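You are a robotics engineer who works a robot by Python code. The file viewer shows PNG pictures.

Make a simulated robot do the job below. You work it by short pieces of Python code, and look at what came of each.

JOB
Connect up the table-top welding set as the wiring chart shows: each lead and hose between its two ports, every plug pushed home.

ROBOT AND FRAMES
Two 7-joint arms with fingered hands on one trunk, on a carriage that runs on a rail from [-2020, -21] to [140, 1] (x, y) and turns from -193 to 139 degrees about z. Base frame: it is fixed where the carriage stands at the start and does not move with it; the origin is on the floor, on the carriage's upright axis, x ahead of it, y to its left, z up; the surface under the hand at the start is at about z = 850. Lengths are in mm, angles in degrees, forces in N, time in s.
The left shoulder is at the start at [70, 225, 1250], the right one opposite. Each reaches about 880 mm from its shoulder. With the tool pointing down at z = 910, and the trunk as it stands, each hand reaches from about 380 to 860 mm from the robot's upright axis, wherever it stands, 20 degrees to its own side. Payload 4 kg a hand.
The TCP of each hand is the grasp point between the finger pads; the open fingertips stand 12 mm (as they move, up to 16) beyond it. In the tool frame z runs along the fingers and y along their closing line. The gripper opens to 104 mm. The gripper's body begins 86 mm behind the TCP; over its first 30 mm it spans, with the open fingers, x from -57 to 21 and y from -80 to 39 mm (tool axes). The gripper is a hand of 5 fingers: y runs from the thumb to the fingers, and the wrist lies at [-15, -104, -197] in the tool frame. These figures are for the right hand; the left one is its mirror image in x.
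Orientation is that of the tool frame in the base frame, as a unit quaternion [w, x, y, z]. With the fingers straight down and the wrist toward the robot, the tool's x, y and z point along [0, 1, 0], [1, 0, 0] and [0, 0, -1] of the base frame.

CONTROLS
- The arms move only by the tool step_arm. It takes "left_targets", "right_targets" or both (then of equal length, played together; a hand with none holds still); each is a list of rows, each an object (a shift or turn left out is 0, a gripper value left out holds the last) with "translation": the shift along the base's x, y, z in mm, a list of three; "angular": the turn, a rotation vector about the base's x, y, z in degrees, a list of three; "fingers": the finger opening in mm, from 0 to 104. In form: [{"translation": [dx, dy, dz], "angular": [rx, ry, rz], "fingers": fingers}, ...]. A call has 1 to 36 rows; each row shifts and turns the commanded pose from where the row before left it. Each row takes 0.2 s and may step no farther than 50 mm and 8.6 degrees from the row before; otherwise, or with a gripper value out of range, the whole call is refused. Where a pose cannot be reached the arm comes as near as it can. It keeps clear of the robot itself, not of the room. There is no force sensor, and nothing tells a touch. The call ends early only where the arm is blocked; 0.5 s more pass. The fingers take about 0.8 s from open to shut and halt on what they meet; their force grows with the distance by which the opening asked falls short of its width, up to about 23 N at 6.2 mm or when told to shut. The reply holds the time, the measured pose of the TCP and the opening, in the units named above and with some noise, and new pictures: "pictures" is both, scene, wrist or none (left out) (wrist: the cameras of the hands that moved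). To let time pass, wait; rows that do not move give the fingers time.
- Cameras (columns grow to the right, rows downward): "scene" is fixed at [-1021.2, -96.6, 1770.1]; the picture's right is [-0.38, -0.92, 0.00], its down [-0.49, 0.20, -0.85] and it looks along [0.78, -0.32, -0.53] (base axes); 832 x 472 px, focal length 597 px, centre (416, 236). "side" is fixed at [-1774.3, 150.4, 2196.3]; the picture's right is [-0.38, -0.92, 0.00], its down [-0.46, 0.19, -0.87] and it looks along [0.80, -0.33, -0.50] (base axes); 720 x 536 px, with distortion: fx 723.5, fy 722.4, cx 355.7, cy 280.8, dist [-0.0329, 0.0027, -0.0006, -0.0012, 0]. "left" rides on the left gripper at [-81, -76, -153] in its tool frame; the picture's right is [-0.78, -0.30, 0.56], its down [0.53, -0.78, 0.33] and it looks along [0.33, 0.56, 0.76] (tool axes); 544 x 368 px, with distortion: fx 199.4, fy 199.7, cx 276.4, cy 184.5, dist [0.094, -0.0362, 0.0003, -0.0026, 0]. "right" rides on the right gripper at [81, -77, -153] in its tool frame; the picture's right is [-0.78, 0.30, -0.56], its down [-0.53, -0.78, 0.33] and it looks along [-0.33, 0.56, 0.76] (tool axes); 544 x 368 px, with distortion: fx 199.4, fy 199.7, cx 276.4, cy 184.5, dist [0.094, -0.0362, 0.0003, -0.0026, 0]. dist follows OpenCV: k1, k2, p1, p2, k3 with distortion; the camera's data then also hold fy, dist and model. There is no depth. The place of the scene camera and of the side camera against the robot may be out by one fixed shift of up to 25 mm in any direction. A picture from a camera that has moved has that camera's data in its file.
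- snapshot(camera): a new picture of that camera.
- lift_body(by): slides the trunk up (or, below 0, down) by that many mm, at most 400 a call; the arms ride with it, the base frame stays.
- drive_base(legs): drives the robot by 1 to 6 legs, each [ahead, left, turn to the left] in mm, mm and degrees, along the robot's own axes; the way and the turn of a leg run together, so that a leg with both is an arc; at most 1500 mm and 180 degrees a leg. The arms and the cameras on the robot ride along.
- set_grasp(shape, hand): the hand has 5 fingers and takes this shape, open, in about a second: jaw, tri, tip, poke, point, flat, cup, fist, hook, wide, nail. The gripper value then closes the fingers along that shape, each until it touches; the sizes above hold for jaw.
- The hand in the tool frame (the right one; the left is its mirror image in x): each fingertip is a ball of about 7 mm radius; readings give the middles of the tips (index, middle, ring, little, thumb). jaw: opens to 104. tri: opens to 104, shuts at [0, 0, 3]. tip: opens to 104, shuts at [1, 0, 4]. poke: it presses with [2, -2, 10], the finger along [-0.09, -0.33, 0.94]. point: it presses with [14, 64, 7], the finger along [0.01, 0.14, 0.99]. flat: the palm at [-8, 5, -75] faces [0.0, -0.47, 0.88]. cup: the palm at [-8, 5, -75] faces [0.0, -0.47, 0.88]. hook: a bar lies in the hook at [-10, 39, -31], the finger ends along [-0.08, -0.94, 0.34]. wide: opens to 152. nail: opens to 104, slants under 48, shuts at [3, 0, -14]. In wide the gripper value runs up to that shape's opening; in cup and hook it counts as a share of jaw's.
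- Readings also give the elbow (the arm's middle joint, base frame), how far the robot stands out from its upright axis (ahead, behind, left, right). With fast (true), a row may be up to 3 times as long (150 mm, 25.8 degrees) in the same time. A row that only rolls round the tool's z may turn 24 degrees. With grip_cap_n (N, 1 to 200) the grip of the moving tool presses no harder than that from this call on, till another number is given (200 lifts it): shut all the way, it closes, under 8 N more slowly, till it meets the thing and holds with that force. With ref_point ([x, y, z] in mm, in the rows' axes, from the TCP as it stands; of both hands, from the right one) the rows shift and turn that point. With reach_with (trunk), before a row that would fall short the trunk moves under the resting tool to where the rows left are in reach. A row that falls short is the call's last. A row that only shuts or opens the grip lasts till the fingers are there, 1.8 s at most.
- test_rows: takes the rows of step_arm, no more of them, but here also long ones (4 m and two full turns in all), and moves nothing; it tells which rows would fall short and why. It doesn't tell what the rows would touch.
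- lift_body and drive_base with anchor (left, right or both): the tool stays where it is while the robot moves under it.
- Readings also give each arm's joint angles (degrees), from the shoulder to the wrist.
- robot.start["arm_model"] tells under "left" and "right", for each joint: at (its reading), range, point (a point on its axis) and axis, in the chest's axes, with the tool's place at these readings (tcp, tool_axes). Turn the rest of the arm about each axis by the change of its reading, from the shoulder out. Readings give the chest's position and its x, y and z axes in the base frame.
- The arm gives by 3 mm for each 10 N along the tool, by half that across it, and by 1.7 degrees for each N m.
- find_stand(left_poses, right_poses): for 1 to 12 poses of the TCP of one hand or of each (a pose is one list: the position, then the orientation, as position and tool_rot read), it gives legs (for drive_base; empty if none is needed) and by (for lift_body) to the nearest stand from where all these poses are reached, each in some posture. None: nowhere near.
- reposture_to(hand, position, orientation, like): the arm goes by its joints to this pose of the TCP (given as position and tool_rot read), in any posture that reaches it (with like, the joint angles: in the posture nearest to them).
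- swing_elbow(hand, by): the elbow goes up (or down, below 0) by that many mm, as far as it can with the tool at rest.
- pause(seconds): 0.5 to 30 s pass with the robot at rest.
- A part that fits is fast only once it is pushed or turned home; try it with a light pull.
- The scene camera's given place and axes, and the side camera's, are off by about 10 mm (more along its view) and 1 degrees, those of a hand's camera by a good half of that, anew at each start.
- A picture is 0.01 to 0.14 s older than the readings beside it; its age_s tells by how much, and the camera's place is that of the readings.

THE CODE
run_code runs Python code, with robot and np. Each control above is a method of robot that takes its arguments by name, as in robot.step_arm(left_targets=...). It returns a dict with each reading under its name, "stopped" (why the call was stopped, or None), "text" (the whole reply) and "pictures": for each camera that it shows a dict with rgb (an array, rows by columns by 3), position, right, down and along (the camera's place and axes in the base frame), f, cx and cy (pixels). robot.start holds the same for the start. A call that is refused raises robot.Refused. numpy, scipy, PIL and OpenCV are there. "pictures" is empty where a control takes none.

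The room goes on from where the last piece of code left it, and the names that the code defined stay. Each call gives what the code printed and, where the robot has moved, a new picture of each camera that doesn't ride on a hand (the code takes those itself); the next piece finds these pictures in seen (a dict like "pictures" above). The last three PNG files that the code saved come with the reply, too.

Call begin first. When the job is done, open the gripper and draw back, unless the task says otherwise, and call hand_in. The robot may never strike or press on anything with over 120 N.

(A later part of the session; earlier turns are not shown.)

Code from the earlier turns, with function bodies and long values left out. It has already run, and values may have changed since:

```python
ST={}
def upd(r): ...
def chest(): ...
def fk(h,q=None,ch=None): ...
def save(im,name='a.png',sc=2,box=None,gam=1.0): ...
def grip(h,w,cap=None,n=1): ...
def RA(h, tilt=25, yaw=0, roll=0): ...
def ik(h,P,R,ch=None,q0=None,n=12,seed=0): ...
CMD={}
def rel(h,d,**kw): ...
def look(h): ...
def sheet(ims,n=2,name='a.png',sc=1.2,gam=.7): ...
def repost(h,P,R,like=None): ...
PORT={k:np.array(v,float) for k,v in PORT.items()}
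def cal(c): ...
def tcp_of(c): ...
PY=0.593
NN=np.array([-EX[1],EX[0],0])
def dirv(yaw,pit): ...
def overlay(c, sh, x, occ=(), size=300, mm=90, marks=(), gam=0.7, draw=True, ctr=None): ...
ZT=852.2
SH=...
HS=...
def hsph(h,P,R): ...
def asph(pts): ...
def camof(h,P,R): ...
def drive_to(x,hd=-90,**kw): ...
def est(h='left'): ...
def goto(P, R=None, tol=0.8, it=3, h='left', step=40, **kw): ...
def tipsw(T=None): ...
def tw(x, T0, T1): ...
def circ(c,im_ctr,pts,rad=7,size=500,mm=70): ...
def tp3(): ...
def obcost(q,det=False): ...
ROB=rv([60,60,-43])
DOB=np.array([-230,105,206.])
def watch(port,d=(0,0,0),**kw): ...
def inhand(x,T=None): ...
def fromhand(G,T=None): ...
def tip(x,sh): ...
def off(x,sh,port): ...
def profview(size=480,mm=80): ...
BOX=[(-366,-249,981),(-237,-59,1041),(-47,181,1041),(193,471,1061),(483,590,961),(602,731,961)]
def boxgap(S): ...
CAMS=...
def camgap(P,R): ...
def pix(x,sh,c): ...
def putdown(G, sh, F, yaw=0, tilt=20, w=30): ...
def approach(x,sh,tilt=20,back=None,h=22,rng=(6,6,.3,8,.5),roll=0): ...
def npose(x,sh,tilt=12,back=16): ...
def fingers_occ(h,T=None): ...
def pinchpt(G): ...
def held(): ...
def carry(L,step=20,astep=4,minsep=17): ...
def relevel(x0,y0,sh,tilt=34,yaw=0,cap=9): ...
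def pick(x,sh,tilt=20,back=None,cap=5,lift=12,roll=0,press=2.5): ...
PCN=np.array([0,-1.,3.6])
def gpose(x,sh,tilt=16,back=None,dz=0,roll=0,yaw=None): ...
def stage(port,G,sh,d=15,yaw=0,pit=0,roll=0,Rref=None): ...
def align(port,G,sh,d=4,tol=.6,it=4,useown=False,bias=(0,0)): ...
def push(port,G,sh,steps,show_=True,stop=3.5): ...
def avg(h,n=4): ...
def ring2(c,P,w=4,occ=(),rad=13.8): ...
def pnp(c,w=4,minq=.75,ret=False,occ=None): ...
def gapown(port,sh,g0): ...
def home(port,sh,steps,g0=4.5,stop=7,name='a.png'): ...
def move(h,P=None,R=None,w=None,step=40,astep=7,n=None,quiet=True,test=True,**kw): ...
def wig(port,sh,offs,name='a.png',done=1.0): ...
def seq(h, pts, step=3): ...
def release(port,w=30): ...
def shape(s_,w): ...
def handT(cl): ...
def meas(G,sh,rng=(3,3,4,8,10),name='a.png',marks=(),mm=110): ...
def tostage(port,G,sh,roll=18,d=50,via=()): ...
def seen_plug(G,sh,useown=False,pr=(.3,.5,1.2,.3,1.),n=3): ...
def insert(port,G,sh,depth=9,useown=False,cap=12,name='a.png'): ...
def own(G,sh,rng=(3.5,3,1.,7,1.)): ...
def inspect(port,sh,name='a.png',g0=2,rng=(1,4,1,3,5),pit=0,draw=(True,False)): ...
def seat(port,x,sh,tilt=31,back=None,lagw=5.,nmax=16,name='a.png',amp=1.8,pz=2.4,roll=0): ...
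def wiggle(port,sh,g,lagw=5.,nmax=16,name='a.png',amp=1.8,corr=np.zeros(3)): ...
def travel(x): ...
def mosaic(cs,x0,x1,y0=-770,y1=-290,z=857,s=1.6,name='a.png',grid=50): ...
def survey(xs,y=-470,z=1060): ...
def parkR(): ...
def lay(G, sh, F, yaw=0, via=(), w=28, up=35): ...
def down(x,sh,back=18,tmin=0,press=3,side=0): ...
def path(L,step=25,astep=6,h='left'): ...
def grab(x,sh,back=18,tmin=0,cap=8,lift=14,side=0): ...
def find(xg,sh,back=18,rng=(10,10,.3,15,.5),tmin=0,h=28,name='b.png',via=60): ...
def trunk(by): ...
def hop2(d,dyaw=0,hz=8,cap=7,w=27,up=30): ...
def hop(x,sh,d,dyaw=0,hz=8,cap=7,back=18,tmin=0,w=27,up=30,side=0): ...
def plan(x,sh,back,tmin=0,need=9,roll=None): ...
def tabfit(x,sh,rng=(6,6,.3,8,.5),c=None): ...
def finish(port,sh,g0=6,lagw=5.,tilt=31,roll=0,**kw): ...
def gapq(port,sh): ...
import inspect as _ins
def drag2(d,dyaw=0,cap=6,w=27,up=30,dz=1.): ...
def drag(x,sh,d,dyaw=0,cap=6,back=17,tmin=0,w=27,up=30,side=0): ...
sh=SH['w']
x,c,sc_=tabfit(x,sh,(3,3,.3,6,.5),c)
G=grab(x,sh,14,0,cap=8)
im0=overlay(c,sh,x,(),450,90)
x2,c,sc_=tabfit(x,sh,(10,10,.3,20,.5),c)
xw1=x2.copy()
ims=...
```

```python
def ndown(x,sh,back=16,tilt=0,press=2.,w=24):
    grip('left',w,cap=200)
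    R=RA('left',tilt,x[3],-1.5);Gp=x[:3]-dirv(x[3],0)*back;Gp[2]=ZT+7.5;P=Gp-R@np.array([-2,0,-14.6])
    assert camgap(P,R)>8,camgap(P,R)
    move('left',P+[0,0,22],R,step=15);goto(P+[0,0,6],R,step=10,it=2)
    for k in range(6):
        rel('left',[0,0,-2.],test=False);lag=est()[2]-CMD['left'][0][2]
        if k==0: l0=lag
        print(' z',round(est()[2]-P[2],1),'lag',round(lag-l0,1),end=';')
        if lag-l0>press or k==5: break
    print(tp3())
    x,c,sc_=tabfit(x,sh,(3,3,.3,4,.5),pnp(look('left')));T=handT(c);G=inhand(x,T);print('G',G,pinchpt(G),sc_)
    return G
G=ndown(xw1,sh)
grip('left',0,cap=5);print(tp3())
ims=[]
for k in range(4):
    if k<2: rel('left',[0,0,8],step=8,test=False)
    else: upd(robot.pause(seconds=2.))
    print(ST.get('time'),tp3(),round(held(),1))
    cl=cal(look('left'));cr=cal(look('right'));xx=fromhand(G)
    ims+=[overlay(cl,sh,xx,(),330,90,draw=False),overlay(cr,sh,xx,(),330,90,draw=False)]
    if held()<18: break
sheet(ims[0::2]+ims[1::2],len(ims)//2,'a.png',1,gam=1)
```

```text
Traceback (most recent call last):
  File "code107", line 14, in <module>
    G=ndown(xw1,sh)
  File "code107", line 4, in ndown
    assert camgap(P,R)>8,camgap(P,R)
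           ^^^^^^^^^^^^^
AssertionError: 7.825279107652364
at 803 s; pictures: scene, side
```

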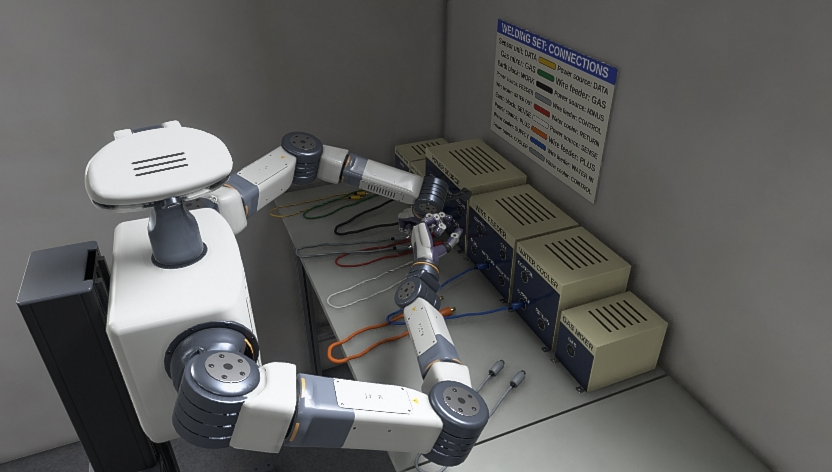

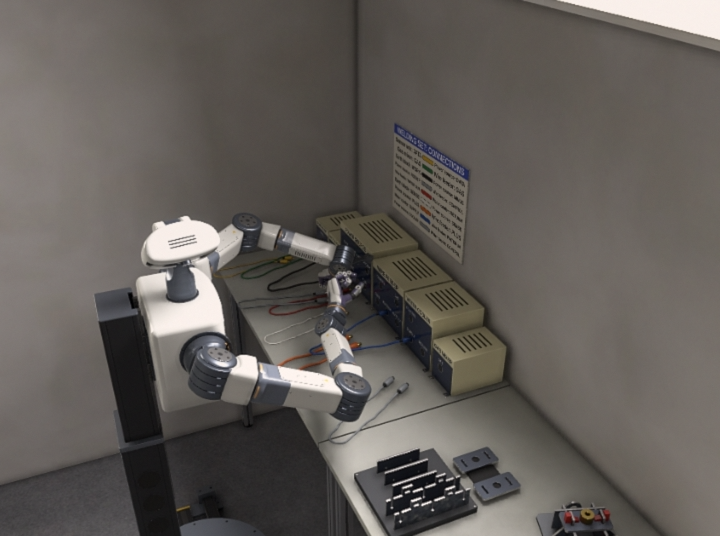

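```python
G=ndown(xw1,sh,tilt=4)
grip('left',0,cap=5);print(tp3())
ims=[]
for k in range(4):
    if k<2: rel('left',[0,0,8],step=8,test=False)
    else: upd(robot.pause(seconds=2.))
    print(tp3(),round(held(),1))
    cl=cal(look('left'));cr=cal(look('right'));xx=fromhand(G)
    ims+=[overlay(cl,sh,xx,(),330,90,draw=False),overlay(cr,sh,xx,(),330,90,draw=False)]
    if held()<18: break
sheet(ims[0::2]+ims[1::2],len(ims)//2,'a.png',1,gam=1)
```

```text
z 6.4 lag 0.0; z 6.4 lag 2.1;[[-2.1, 18.5, -13.0], [8.5, -4.1, -46.9], [-2.7, -20.0, -15.4]]
G (array([-15.7,  -0.4,  -6.4]), array([-1. ,  0. ,  0.1])) [ 0.  -0.5 -7.5] [0.5]
[[-3.9, 10.5, -12.8], [8.0, -3.0, -51.7], [-3.0, -14.5, -15.1]]
[[-3.9, 10.5, -12.8], [8.3, -3.1, -57.4], [-3.0, -14.5, -15.1]] 25.0
[[-3.9, 10.5, -12.8], [8.3, -3.1, -57.4], [-3.0, -14.5, -15.1]] 25.0
[[-3.9, 10.5, -12.8], [8.3, -3.1, -57.4], [-3.0, -14.5, -15.1]] 25.0
[[-2.9, 10.0, -12.9], [8.3, -3.1, -57.4], [-2.9, -13.2, -16.1]] 23.2
at 815 s; pictures: scene, side, a.png
```

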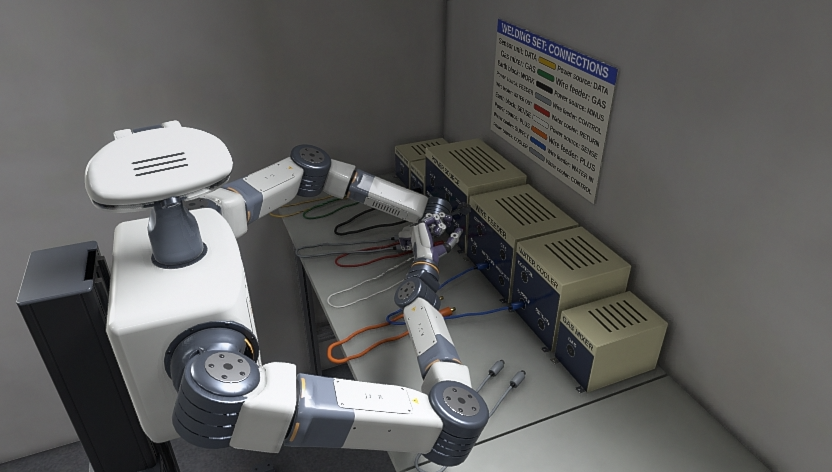

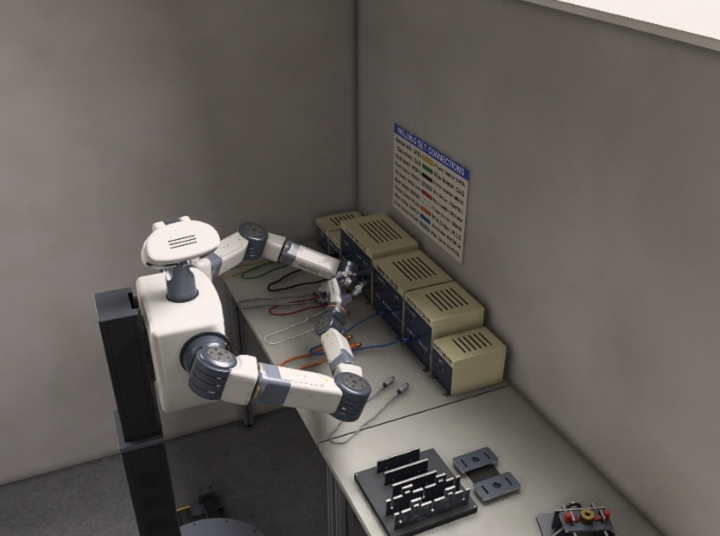

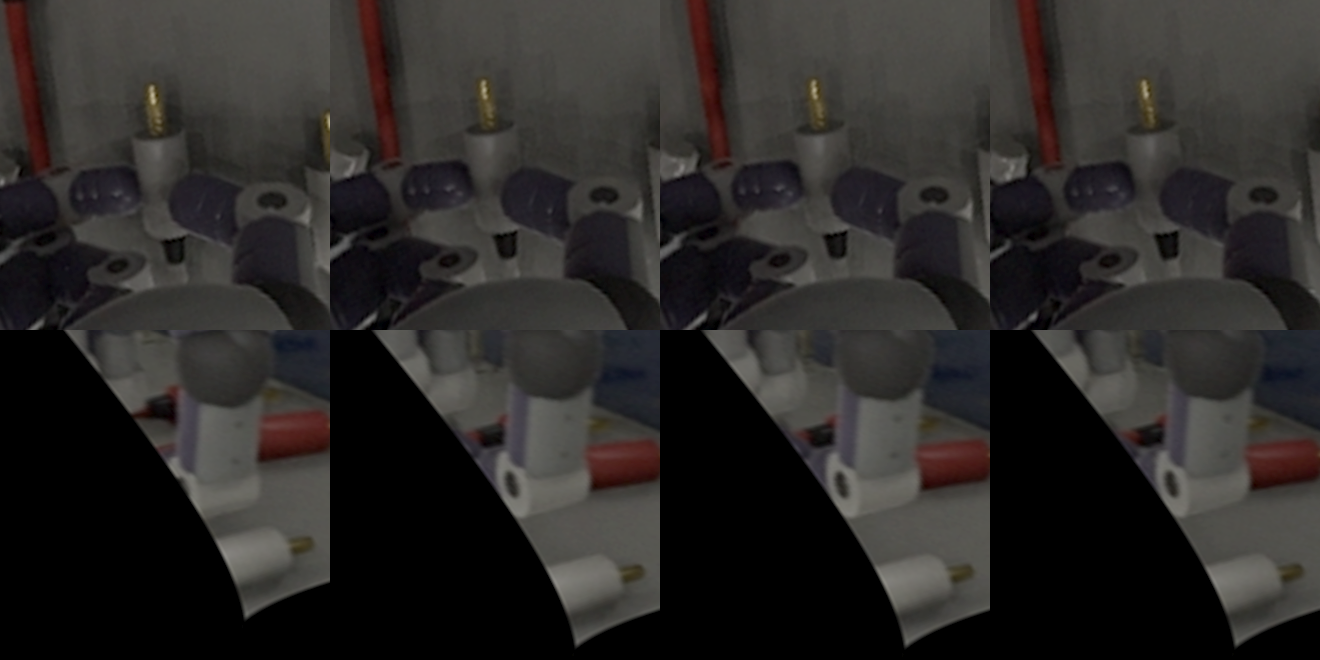

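```python
rel('left',[10,10,24],step=8,test=False);print(tp3(),held())
move('right',CMD['left'][0]+DOB+[0,-35,-10],ROB)
print(tp3(),held())
G0=G
G,x,cs,scs=meas(G0,sh,rng=(3,3,5,10,25));print(x,scs,pinchpt(G),G)
```

```text
[[-2.9, 10.0, -12.9], [8.3, -3.1, -57.4], [-3.2, -12.9, -15.7]] 22.9
[[-2.9, 10.0, -12.9], [8.3, -3.1, -57.4], [-3.2, -12.9, -15.7]] 22.9
[ 221.8 -628.1  894.4   11.6   -5. ] [0.5 0.7] [ 0.  -0.7 -9.8] (array([-16. ,   0.2,  -7.3]), array([-1. ,  0.1,  0.2]))
at 817 s; pictures: scene, side, a.png
```

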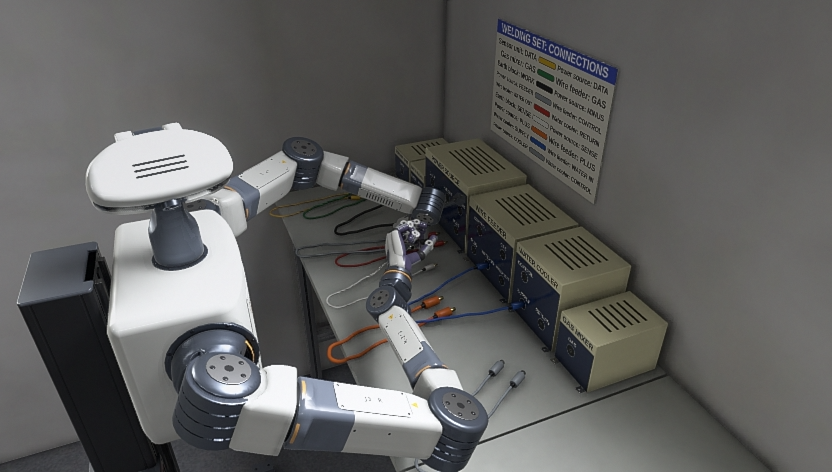

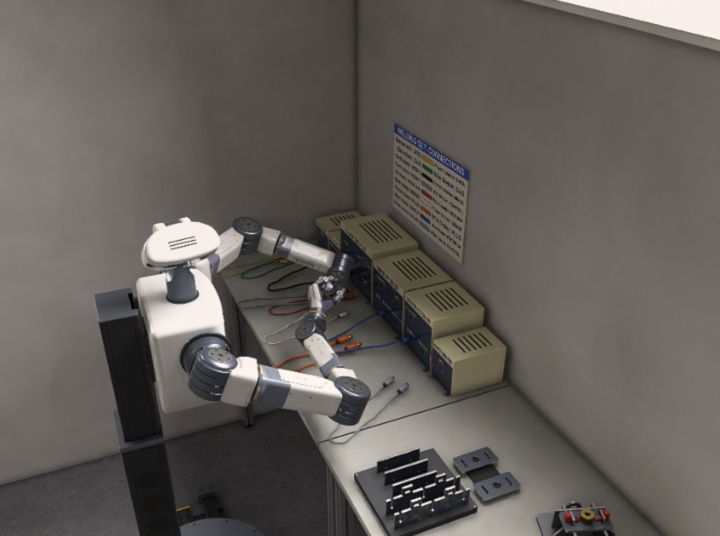

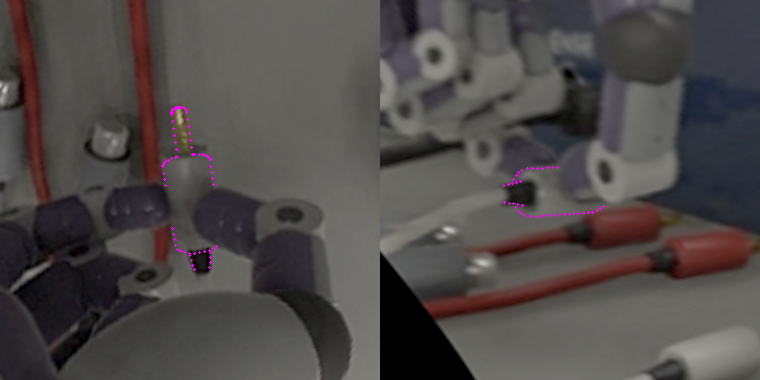

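```python
print(ROB, camof('right',CMD['right'][0],ROB), CMD['right'][0], CMD['left'][0])
move('right',CMD['right'][0]+[0,-55,-10],ROB)
for k in range(2):
    upd(robot.pause(seconds=2.));print(tp3(),round(held(),1))
G,x,cs,scs=meas(G,sh,rng=(3,3,5,10,25));print(x,scs,pinchpt(G),G)
```

```text
[[ 0.3  0.9  0.3]
 [-0.   0.3 -0.9]
 [-0.9  0.3  0.1]] (array([ -98.4, -423. ,  960.6]), array([[-0.2, -0.8,  0.6],
       [ 0.6, -0.6, -0.5],
       [ 0.7,  0.3,  0.6]])) [ -11.9 -541.1 1082.9] [ 218.1 -611.1  886.9]
[[-2.9, 10.0, -12.9], [8.3, -3.1, -57.4], [-3.2, -12.9, -15.7]] 22.9
[[-2.9, 10.0, -12.9], [8.3, -3.1, -57.4], [-3.2, -12.9, -15.7]] 22.9
[ 219.9 -629.6  897.8    4.3    3.7] [0.5 0.5] [  0.   -0.8 -10.9] (array([-17.5,  -2. , -10.9]), array([-1. , -0.1,  0. ]))
at 823 s; pictures: scene, side, a.png
```

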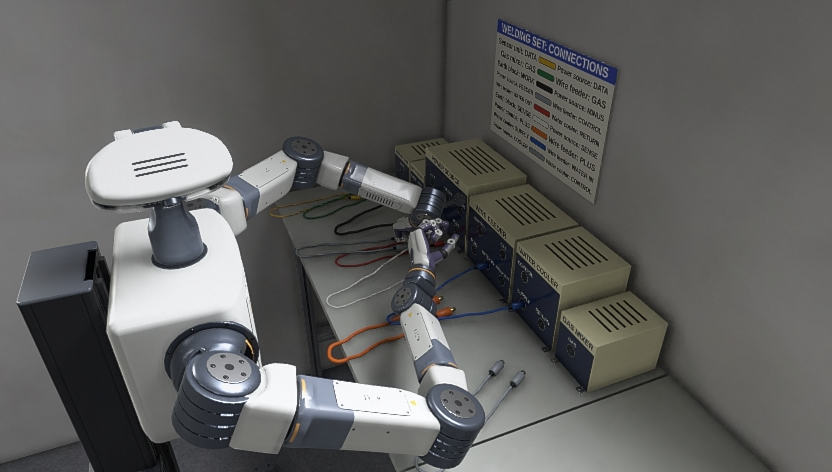

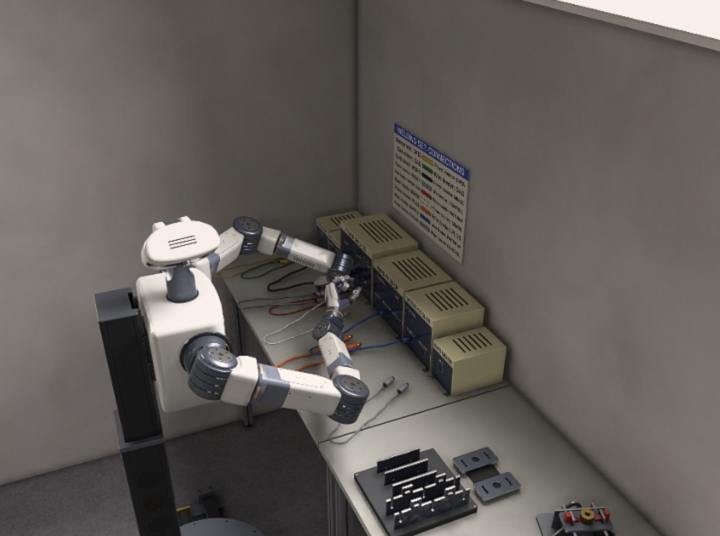

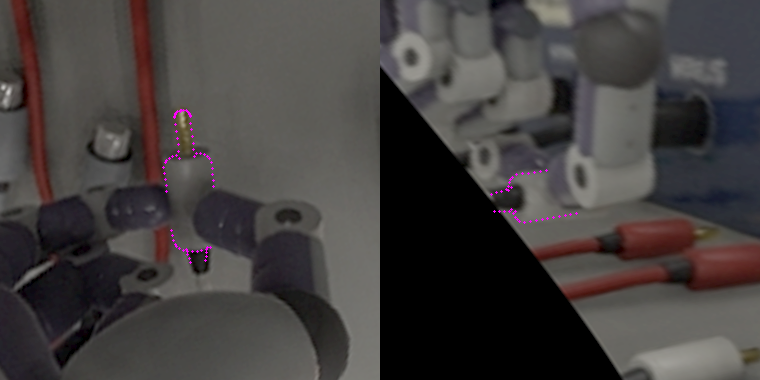

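```python
print(CAMS,BOX)
for nm,zz in(('nail',-10.),('tri',3.6)):
  for port in('EB_SENSE','PS_SENSE','WF_OUT','WC_RETURN','WF_GAS','GM_GAS','PS_DATA','SU_DATA'):
    print(nm,port)
    for t in((0,8,16,24,30) if port=='PS_SENSE' else (0,8)):
        row=[]
        for r in(0,10,20,30,40,50,60):
            R=RA('left',t,PY,r);P=PORT[port]+NN*(17+7)-R@np.array([-2,0,zz]);row.append(int(camgap(P,R)))
        print('   tilt',t,row)
```

```text
[[ -90.  -84. -172.   18.]
 [ -83.  -78. -155.    6.]
 [ -70.  -83. -168.    7.]
 [ -50.  -82. -164.    7.]
 [ -30.  -80. -160.    8.]
 [  15.  -75. -160.   36.]
 [  15. -104. -197.   48.]
 [  -4.  -42.  -75.   16.]
 [   0.   35.  -55.   14.]] [(-366, -249, 981), (-237, -59, 1041), (-47, 181, 1041), (193, 471, 1061), (483, 590, 961), (602, 731, 961)]
nail EB_SENSE
   tilt 0 [-7, 6, 8, 8, 8, 7, 6]
   tilt 8 [-5, 15, 16, 16, 16, 15, 15]
nail PS_SENSE
   tilt 0 [-18, -8, -6, -6, -6, 5, 5]
   tilt 8 [-10, -5, 1, 2, -2, 14, 14]
   tilt 16 [-6, 1, 7, 7, 4, 23, 23]
   tilt 24 [2, 8, 13, 13, 10, 29, 29]
   tilt 30 [16, 22, 25, 25, 23, 33, 33]
nail WF_OUT
   tilt 0 [-5, 5, 5, 5, 5, 2, -8]
   tilt 8 [4, 14, 14, 14, 14, 8, -5]
nail WC_RETURN
   tilt 0 [5, 5, 5, 5, 5, 2, -8]
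   tilt 8 [14, 14, 14, 14, 14, 8, -5]
nail WF_GAS
   tilt 0 [5, 5, 6, 7, 6, 6, 5]
   tilt 8 [14, 14, 15, 15, 15, 15, 14]
nail GM_GAS
   tilt 0 [6, 6, 7, 7, 7, 6, 4]
   tilt 8 [15, 15, 15, 16, 16, 15, 9]
nail PS_DATA
   tilt 0 [5, 5, 5, 5, 5, 5, 5]
   tilt 8 [14, 14, 14, 14, 14, 14, 14]
nail SU_DATA
   tilt 0 [6, 6, 8, 9, 9, 7, 6]
   tilt 8 [15, 15, 16, 17, 17, 16, 15]
tri EB_SENSE
   tilt 0 [-3, 11, 11, 11, 11, 11, 8]
   tilt 8 [5, 19, 19, 19, 19, 19, 18]
tri PS_SENSE
   tilt 0 [-8, -1, 4, 5, 1, 5, 7]
   tilt 8 [-2, 8, 13, 13, 11, 16, 17]
   tilt 16 [3, 14, 19, 19, 17, 27, 27]
   tilt 24 [12, 21, 25, 25, 23, 35, 35]
   tilt 30 [28, 34, 37, 36, 35, 40, 40]
tri WF_OUT
   tilt 0 [5, 5, 5, 5, 5, 5, -3]
   tilt 8 [16, 16, 16, 16, 16, 16, 1]
tri WC_RETURN
   tilt 0 [5, 5, 5, 5, 5, 5, -3]
   tilt 8 [16, 16, 16, 16, 16, 16, 1]
tri WF_GAS
   tilt 0 [7, 10, 11, 11, 11, 9, 6]
   tilt 8 [17, 19, 19, 19, 19, 19, 17]
tri GM_GAS
   tilt 0 [8, 11, 12, 12, 12, 9, 7]
   tilt 8 [18, 20, 20, 20, 20, 19, 16]
tri PS_DATA
   tilt 0 [5, 5, 5, 5, 5, 5, 5]
   tilt 8 [16, 16, 16, 16, 16, 16, 16]
tri SU_DATA
   tilt 0 [9, 12, 12, 12, 12, 12, 8]
   tilt 8 [19, 20, 20, 20, 20, 20, 18]
at 823 s; pictures: none, as the robot has not moved
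```

```python
move('right',[-122,-560,1200],ROB)
ok=carry([([240,-595,925],None),([255,-590,955],RA('left',2,-5,0))],step=14,minsep=18)
if ok:
    drive_to(114);print(held())
    c=cal(look('left'));save(overlay(c,sh,fromhand(G,tcp_of(c)),(),400,160,draw=False),'a.png',1)
```

```text
carried; tips apart 23.2 width 6.6
drive None [121.1, -0.1, -91.0] [ 590.6 -590.1  955.5] [ 209.2 -560.4 1201.7]
23.7
at 830 s; pictures: scene, side, a.png
```

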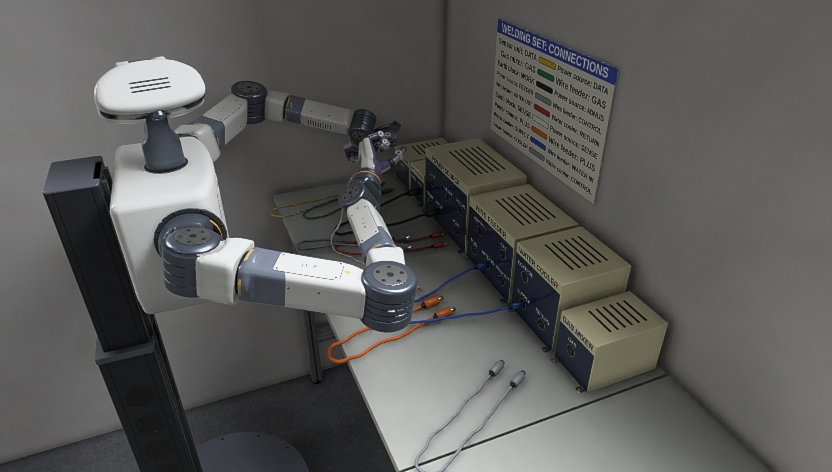

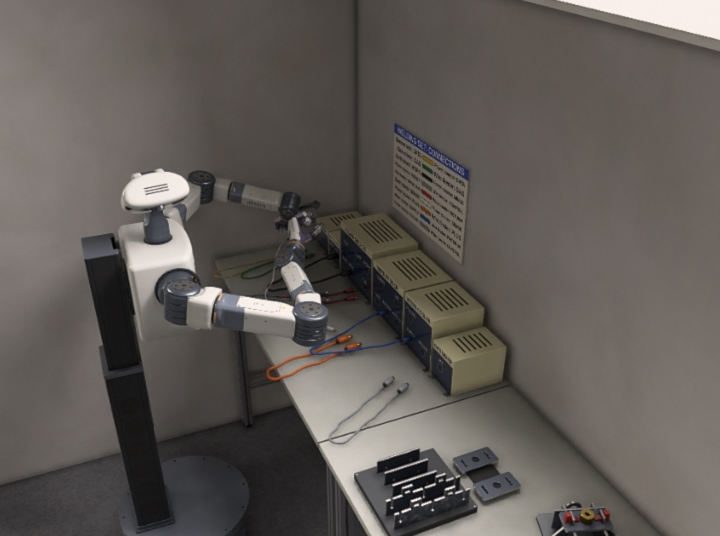

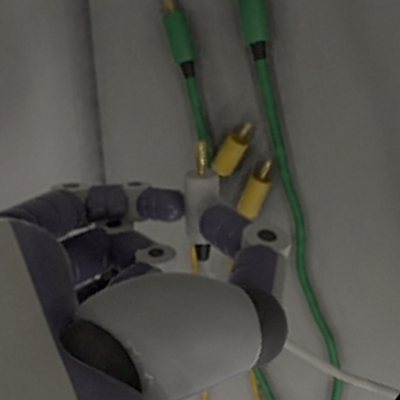

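```python
port='EB_SENSE'
G=(np.array([-17.,-1.,-9.5]),np.array([-1.,0,0.05])/np.hypot(1,.05))
P,R=stage(port,G,sh,30,roll=24,Rref=RA('left',3,0));print([round(camgap(P-NN*k,R),1) for k in(0,20,30,38)])
ok=carry([(P+[0,40,15],R),(P,R)],step=14,minsep=18)
watch(port,d=(0,-20,-10))
G,x,cs,scs=meas(G,sh,rng=(3,3,4,10,16),marks=[PORT[port]]);print('stage off',off(x,sh,port),scs,'pinch',pinchpt(G),G,[c.get('nring') for c in cs])
```

```text
[np.float64(45.6), np.float64(26.1), np.float64(16.5), np.float64(9.1)]
LOST at [ 560.5 -642.7  901.1] 11.7
stage off [ 1.8 70.  24.  10.9 14.1] [0.3 0.1] pinch [  0.   -4.2 -10.2] (array([-17.3,  -3. , -14.8]), array([-1. ,  0.1, -0.3])) [3, 2]
at 838 s; pictures: scene, side, a.png
```

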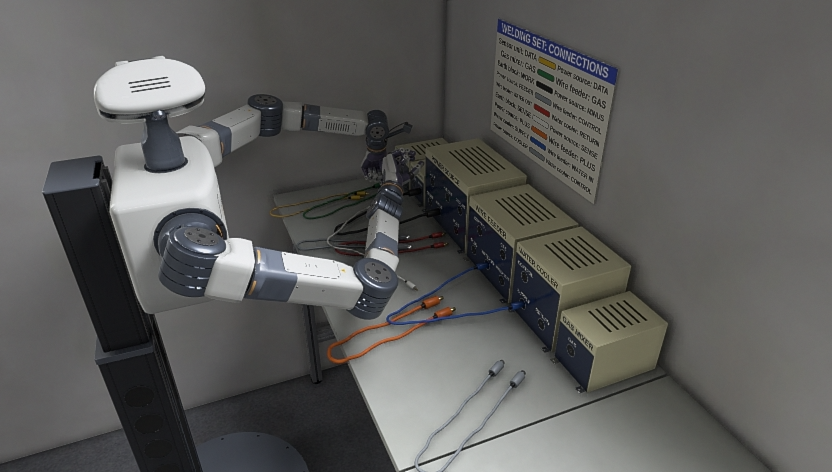

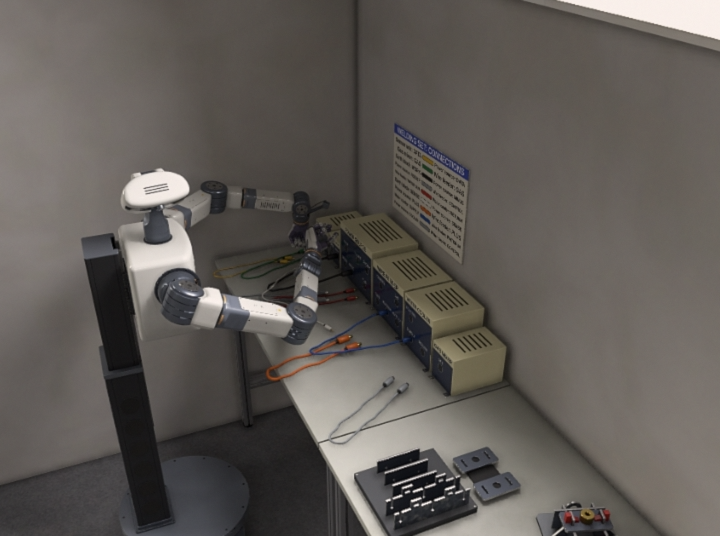

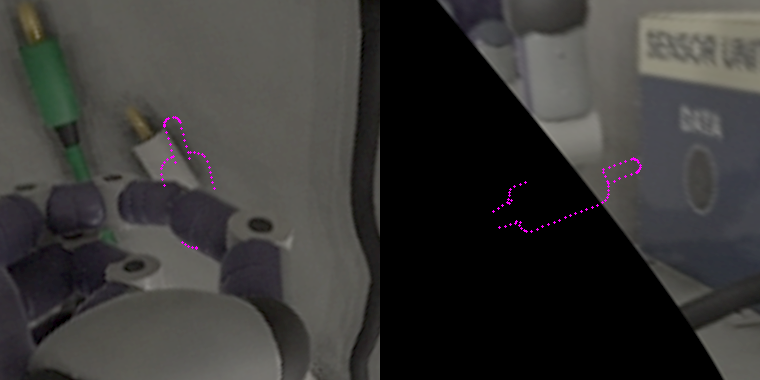

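```python
grip('left',24,cap=200)
move('left',[570,-610,960],RA('left',0,-10,0));parkR()
cs=survey([680,560,440],y=-500,z=1030)
mosaic(cs,100,740,s=1.8,y1=-300)
```

```text
at 846 s; pictures: scene, side, a.png
```

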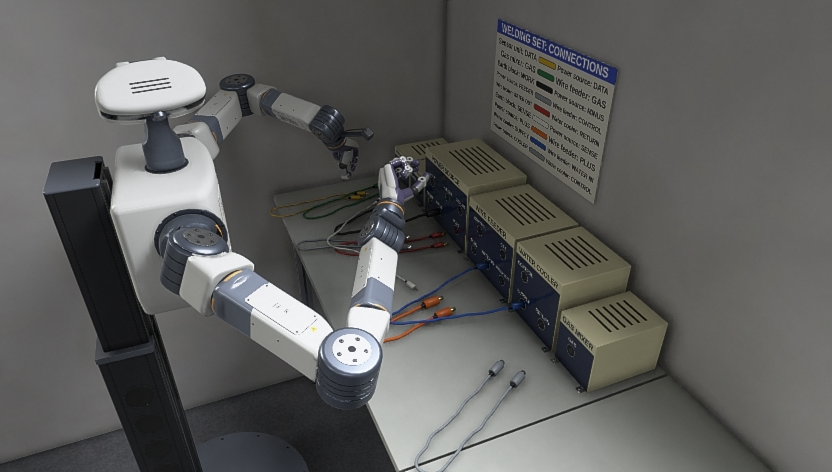

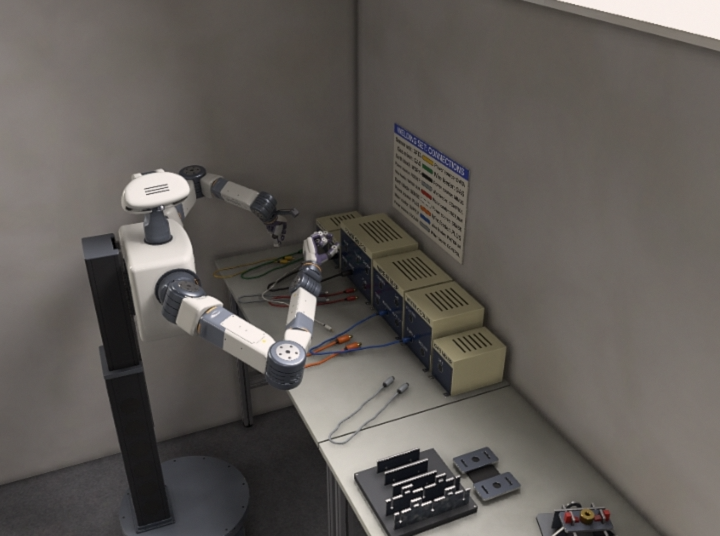

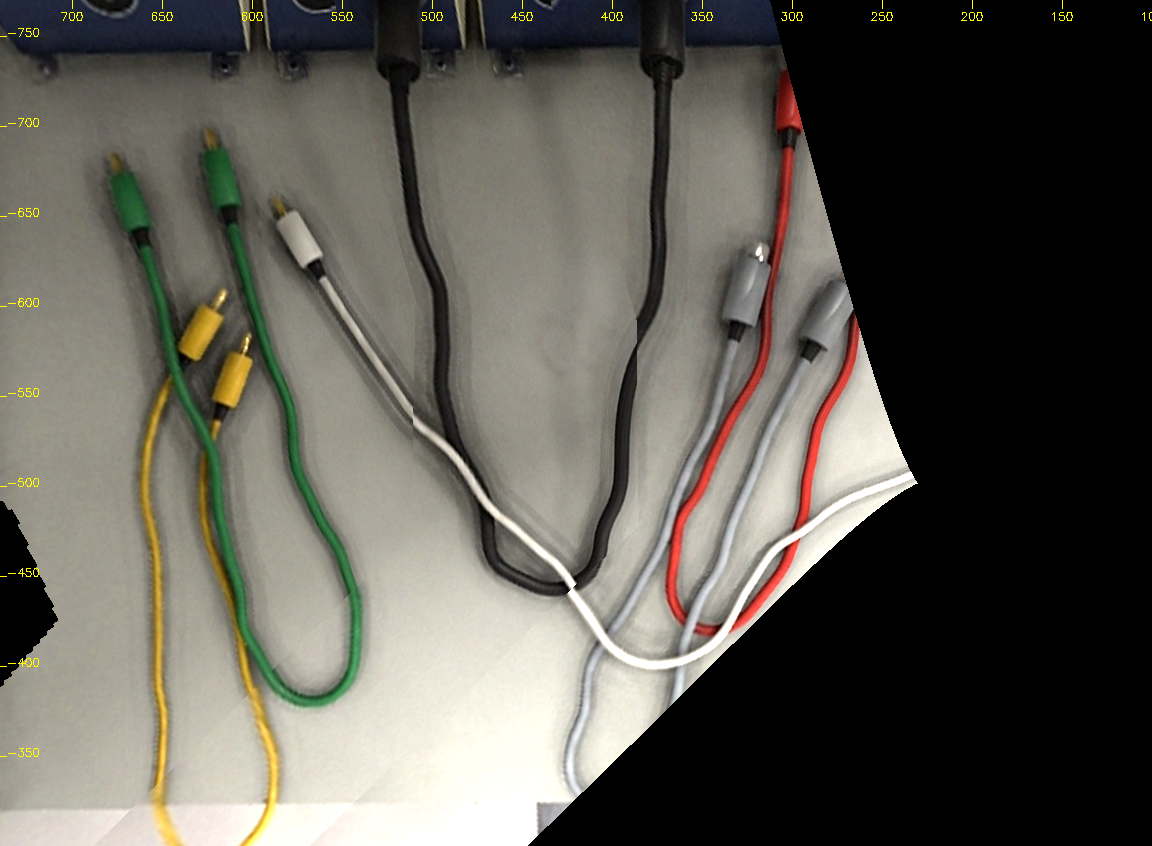

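```python
def npl(x,sh,back=16,tilt=12,yaw=None,ro=-1.5):
    R=RA('left',tilt,x[3] if yaw is None else yaw,ro);Gp=x[:3]-dirv(x[3],0)*back;Gp[2]=ZT+7.5;return Gp-R@np.array([-3,-.5,-14.4]),R
def nfind(xg,sh,back=16,tilt=12,yaw=None,rng=(10,10,.3,15,.5),via=50,name='b.png',w=24):
    xg=np.array([xg[0],xg[1],ZT+sh[0],xg[2],0.]);P,R=npl(xg,sh,back,tilt,yaw);print('camgap',round(camgap(P,R),1));assert camgap(P,R)>6
    if via: move('left',P+[0,10,via+20],R,step=30,astep=6)
    move('left',P+[0,0,24],R,step=20)
    c=pnp(avg('left',2));x,c,sc_=tabfit(xg,sh,rng,c);print('plug',x,sc_,'rings',c.get('nring'))
    if name: save(overlay(c,sh,x,(),400,140),name,1)
    if sc_[0]<.5: raise RuntimeError('poor fit')
    return x
def ndown(x,sh,back=16,tilt=12,yaw=None,press=1.5):
    P,R=npl(x,sh,back,tilt,yaw);assert camgap(P,R)>6,camgap(P,R)
    move('left',P+[0,0,20],R,step=15);goto(P+[0,0,9],R,step=10,it=2);l0=est()[2]-CMD['left'][0][2]
    for k in range(6):
        rel('left',[0,0,-4. if k==0 else -2.5],test=False);z=est()[2];lag=z-CMD['left'][0][2]-l0
        print(' z',round(z-P[2],1),'lag',round(lag,1),end=';')
        if lag>press: break
    print(tp3())
    x,c,sc_=tabfit(x,sh,(3,3,.3,4,.5),pnp(look('left')));T=handT(c);G=inhand(x,T);print('G',G,pinchpt(G),sc_)
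    return G,z-P[2]
xg=np.array([580,-648,ZT+sh[0],33,0.])
print([(t,y,round(camgap(*npl(xg,sh,16,t,y)),1)) for t in(8,16) for y in(15,25,33)])
x=nfind([580,-648,33],sh,tilt=16,yaw=25)
```

```text
[(8, 15, np.float64(22.7)), (8, 25, np.float64(31.9)), (8, 33, np.float64(39.8)), (16, 15, np.float64(36.8)), (16, 25, np.float64(34.1)), (16, 33, np.float64(37.9))]
camgap 34.1
plug [ 579.9 -647.1  859.    30.6    0. ] [0.7] rings 1
at 850 s; pictures: scene, side, b.png
```

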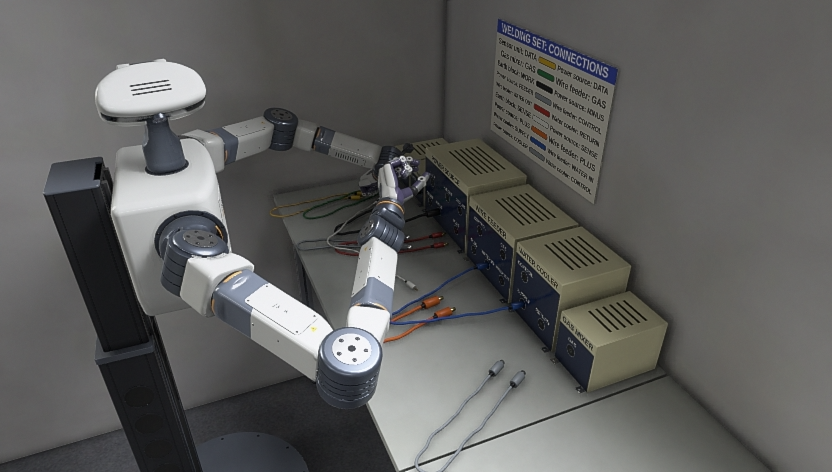

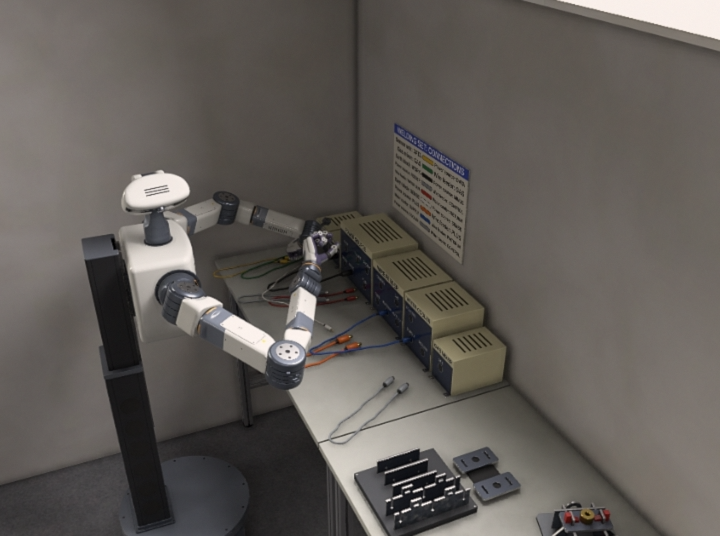

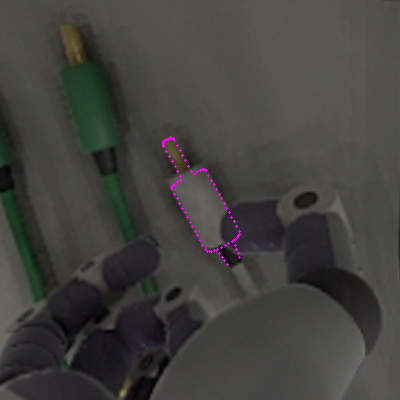

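```python
G,dz=ndown(x,sh,16,16,yaw=27)
if dz<3.5:
    grip('left',0,cap=6);print(tp3())
    for k in range(3):
        rel('left',[0,0,8],step=8,test=False);print(tp3(),round(held(),1))
c=cal(look('left'));save(overlay(c,sh,fromhand(G,tcp_of(c)),(),400,100,draw=True),'a.png',1)
```

```text
z 4.9 lag 0.1; z 3.5 lag 1.2; z 0.0 lag 0.2; z -1.0 lag 1.7;[[-2.2, 18.5, -13.8], [8.2, -2.4, -47.0], [-1.3, -20.2, -16.1]]
G (array([-18.1,   2.1, -10.7]), array([-1. ,  0.1,  0.3])) [  0.    0.8 -15.9] [0.7]
[[-2.9, 11.3, -12.6], [8.4, -2.6, -52.6], [-3.2, -13.6, -15.1]]
[[-2.9, 11.3, -12.6], [7.6, -3.2, -58.4], [-2.0, -13.1, -15.1]] 24.4
[[-2.9, 11.3, -12.6], [6.9, -2.1, -58.7], [-2.0, -13.1, -15.1]] 24.4
[[-2.9, 11.3, -12.6], [6.9, -2.1, -58.7], [-2.0, -13.1, -15.1]] 24.4
at 859 s; pictures: scene, side, a.png
```

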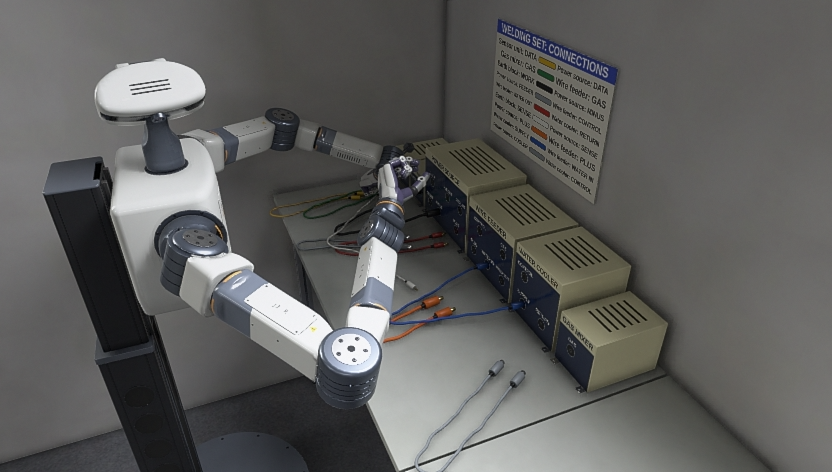

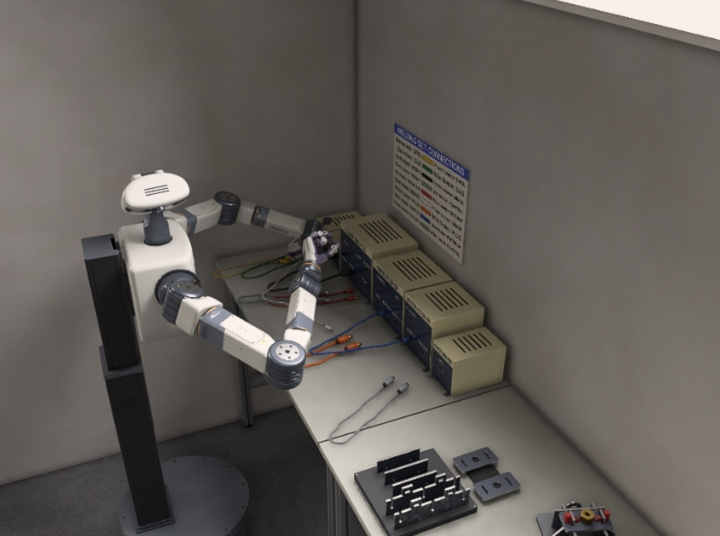

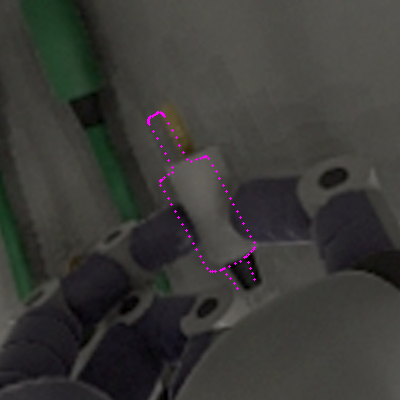

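```python
G=(np.array([-18.3,-1.,-10.5]),np.array([-1.,0,0.28])/np.hypot(1,.28))
P,R=stage(port,G,sh,30,roll=22,Rref=RA('left',16,0));print([round(camgap(P-NN*k,R),1) for k in(0,20,30,38)])
ok=carry([(P+[0,25,0],R),(P,R)],step=12,astep=3,minsep=18);assert ok
watch(port,d=(0,-20,-10))
G,x,cs,scs=meas(G,sh,rng=(3,3,4,10,16),marks=[PORT[port]]);print('stage off',off(x,sh,port),scs,'pinch',pinchpt(G),G,[c.get('nring') for c in cs])
```

```text
[np.float64(59.8), np.float64(39.8), np.float64(29.8), np.float64(21.9)]
carried; tips apart 23.2 width 7.9
stage off [ -2.5  34.1  -4.3   3.8 -18. ] [0.6 0.3] pinch [  0.   -7.1 -24.2] (array([-18.8,  -3.3, -12.9]), array([-0.8,  0.2,  0.5])) [1, 2]
at 866 s; pictures: scene, side, a.png
```

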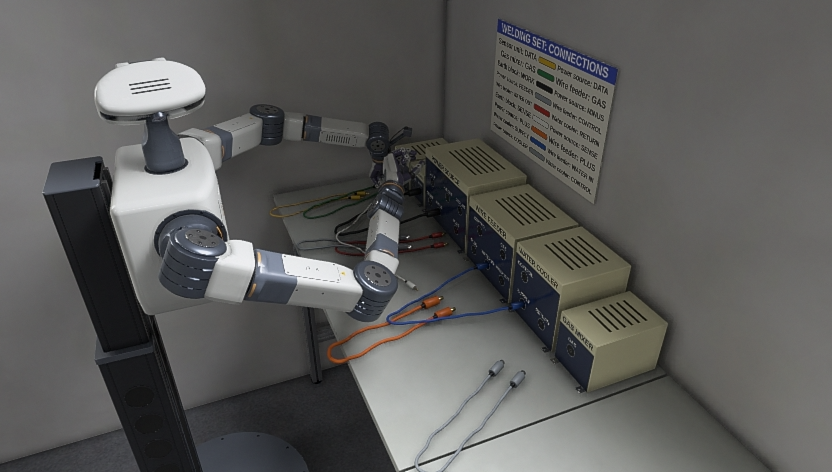

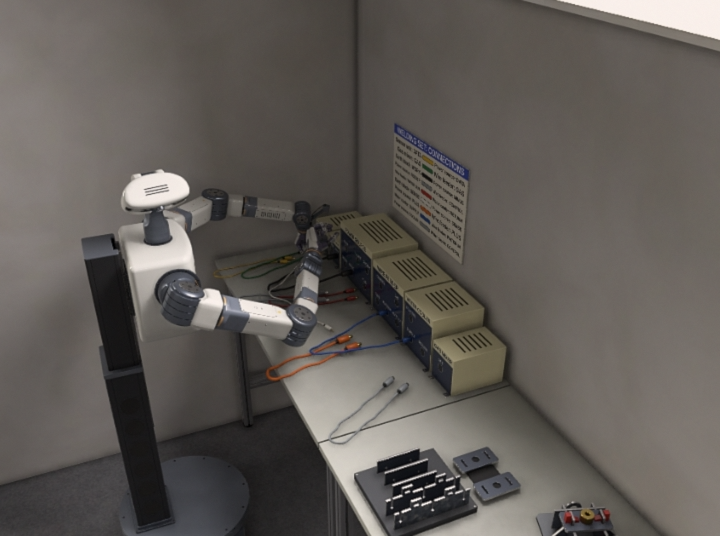

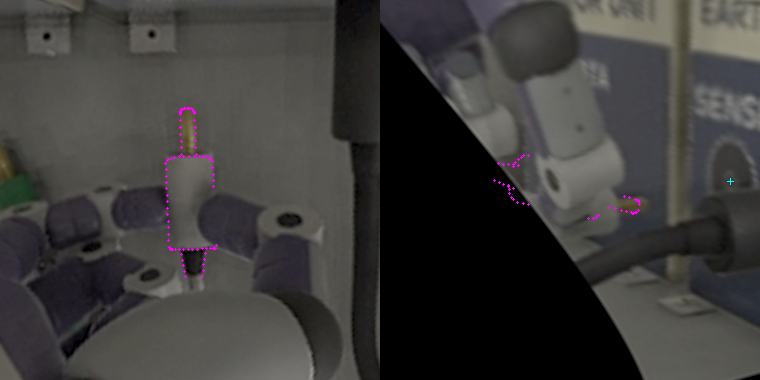

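```python
save(cs[1]['rgb'],'a.png',2,gam=.6)
```

```text
at 866 s; pictures: a.png
```

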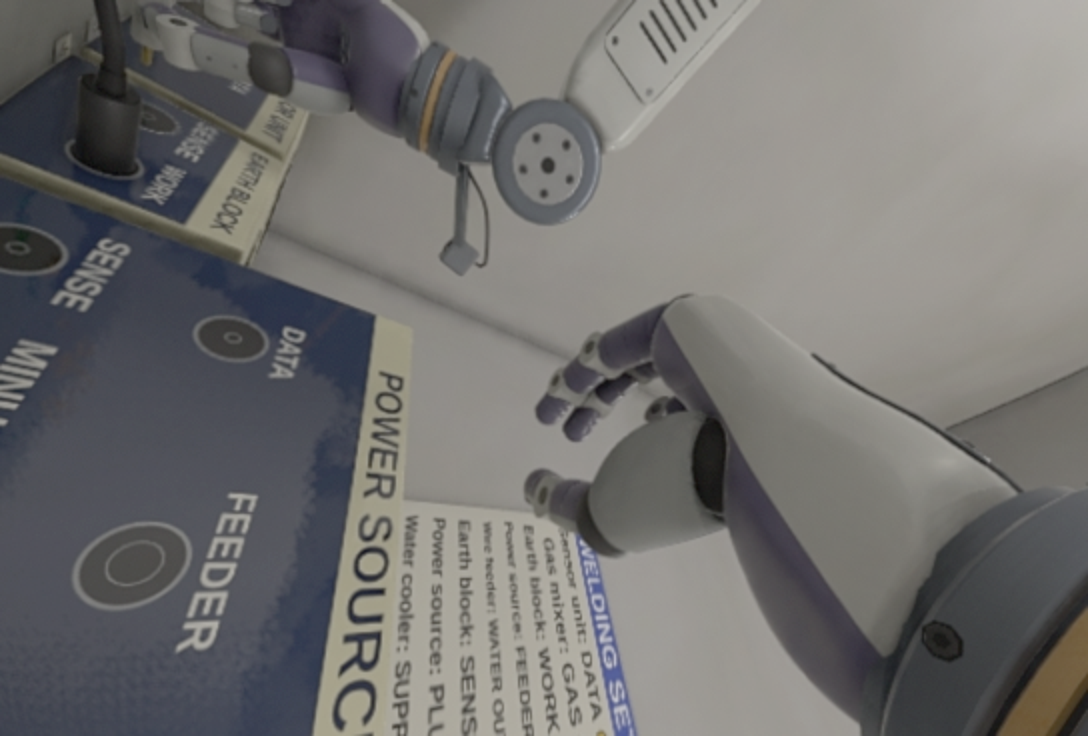

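```python
print([k for k in ST.keys()]); print(HS)
def leftS():
    P,R,pts=fk('left',np.array(ST['left_joints']) if 'left_joints' in ST else None,chest());return np.vstack([hsph('left',P,R),asph(pts)])
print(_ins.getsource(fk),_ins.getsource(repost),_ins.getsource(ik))
```

```text
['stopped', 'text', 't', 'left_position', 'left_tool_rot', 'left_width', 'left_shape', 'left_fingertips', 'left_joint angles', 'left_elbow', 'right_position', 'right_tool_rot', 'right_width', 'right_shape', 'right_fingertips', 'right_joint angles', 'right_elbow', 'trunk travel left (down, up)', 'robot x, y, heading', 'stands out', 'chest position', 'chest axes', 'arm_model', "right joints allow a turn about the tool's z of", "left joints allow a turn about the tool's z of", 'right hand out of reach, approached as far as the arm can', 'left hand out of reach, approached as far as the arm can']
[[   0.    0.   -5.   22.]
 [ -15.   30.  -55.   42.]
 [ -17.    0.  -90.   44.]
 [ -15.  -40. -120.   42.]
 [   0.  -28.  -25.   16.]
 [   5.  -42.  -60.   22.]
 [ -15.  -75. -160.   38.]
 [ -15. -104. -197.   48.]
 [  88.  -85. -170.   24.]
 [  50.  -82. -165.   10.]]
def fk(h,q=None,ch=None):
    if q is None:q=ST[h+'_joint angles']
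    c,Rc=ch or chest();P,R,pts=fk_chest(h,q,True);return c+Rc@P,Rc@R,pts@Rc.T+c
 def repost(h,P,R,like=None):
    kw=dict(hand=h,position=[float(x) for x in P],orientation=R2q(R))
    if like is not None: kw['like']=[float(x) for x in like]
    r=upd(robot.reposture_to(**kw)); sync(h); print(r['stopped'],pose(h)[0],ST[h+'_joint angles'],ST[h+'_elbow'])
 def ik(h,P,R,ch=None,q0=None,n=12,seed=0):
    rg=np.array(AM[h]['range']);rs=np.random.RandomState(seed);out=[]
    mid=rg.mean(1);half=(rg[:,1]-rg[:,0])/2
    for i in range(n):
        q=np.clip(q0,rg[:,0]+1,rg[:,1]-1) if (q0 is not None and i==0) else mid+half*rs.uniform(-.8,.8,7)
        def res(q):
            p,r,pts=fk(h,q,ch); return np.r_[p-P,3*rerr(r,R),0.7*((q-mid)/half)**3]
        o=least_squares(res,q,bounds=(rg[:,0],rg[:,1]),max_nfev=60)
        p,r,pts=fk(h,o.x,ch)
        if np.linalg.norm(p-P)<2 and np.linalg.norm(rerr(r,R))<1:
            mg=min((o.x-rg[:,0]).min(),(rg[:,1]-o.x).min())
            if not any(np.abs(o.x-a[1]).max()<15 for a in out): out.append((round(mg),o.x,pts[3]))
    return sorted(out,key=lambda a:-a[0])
at 866 s; pictures: none, as the robot has not moved
```

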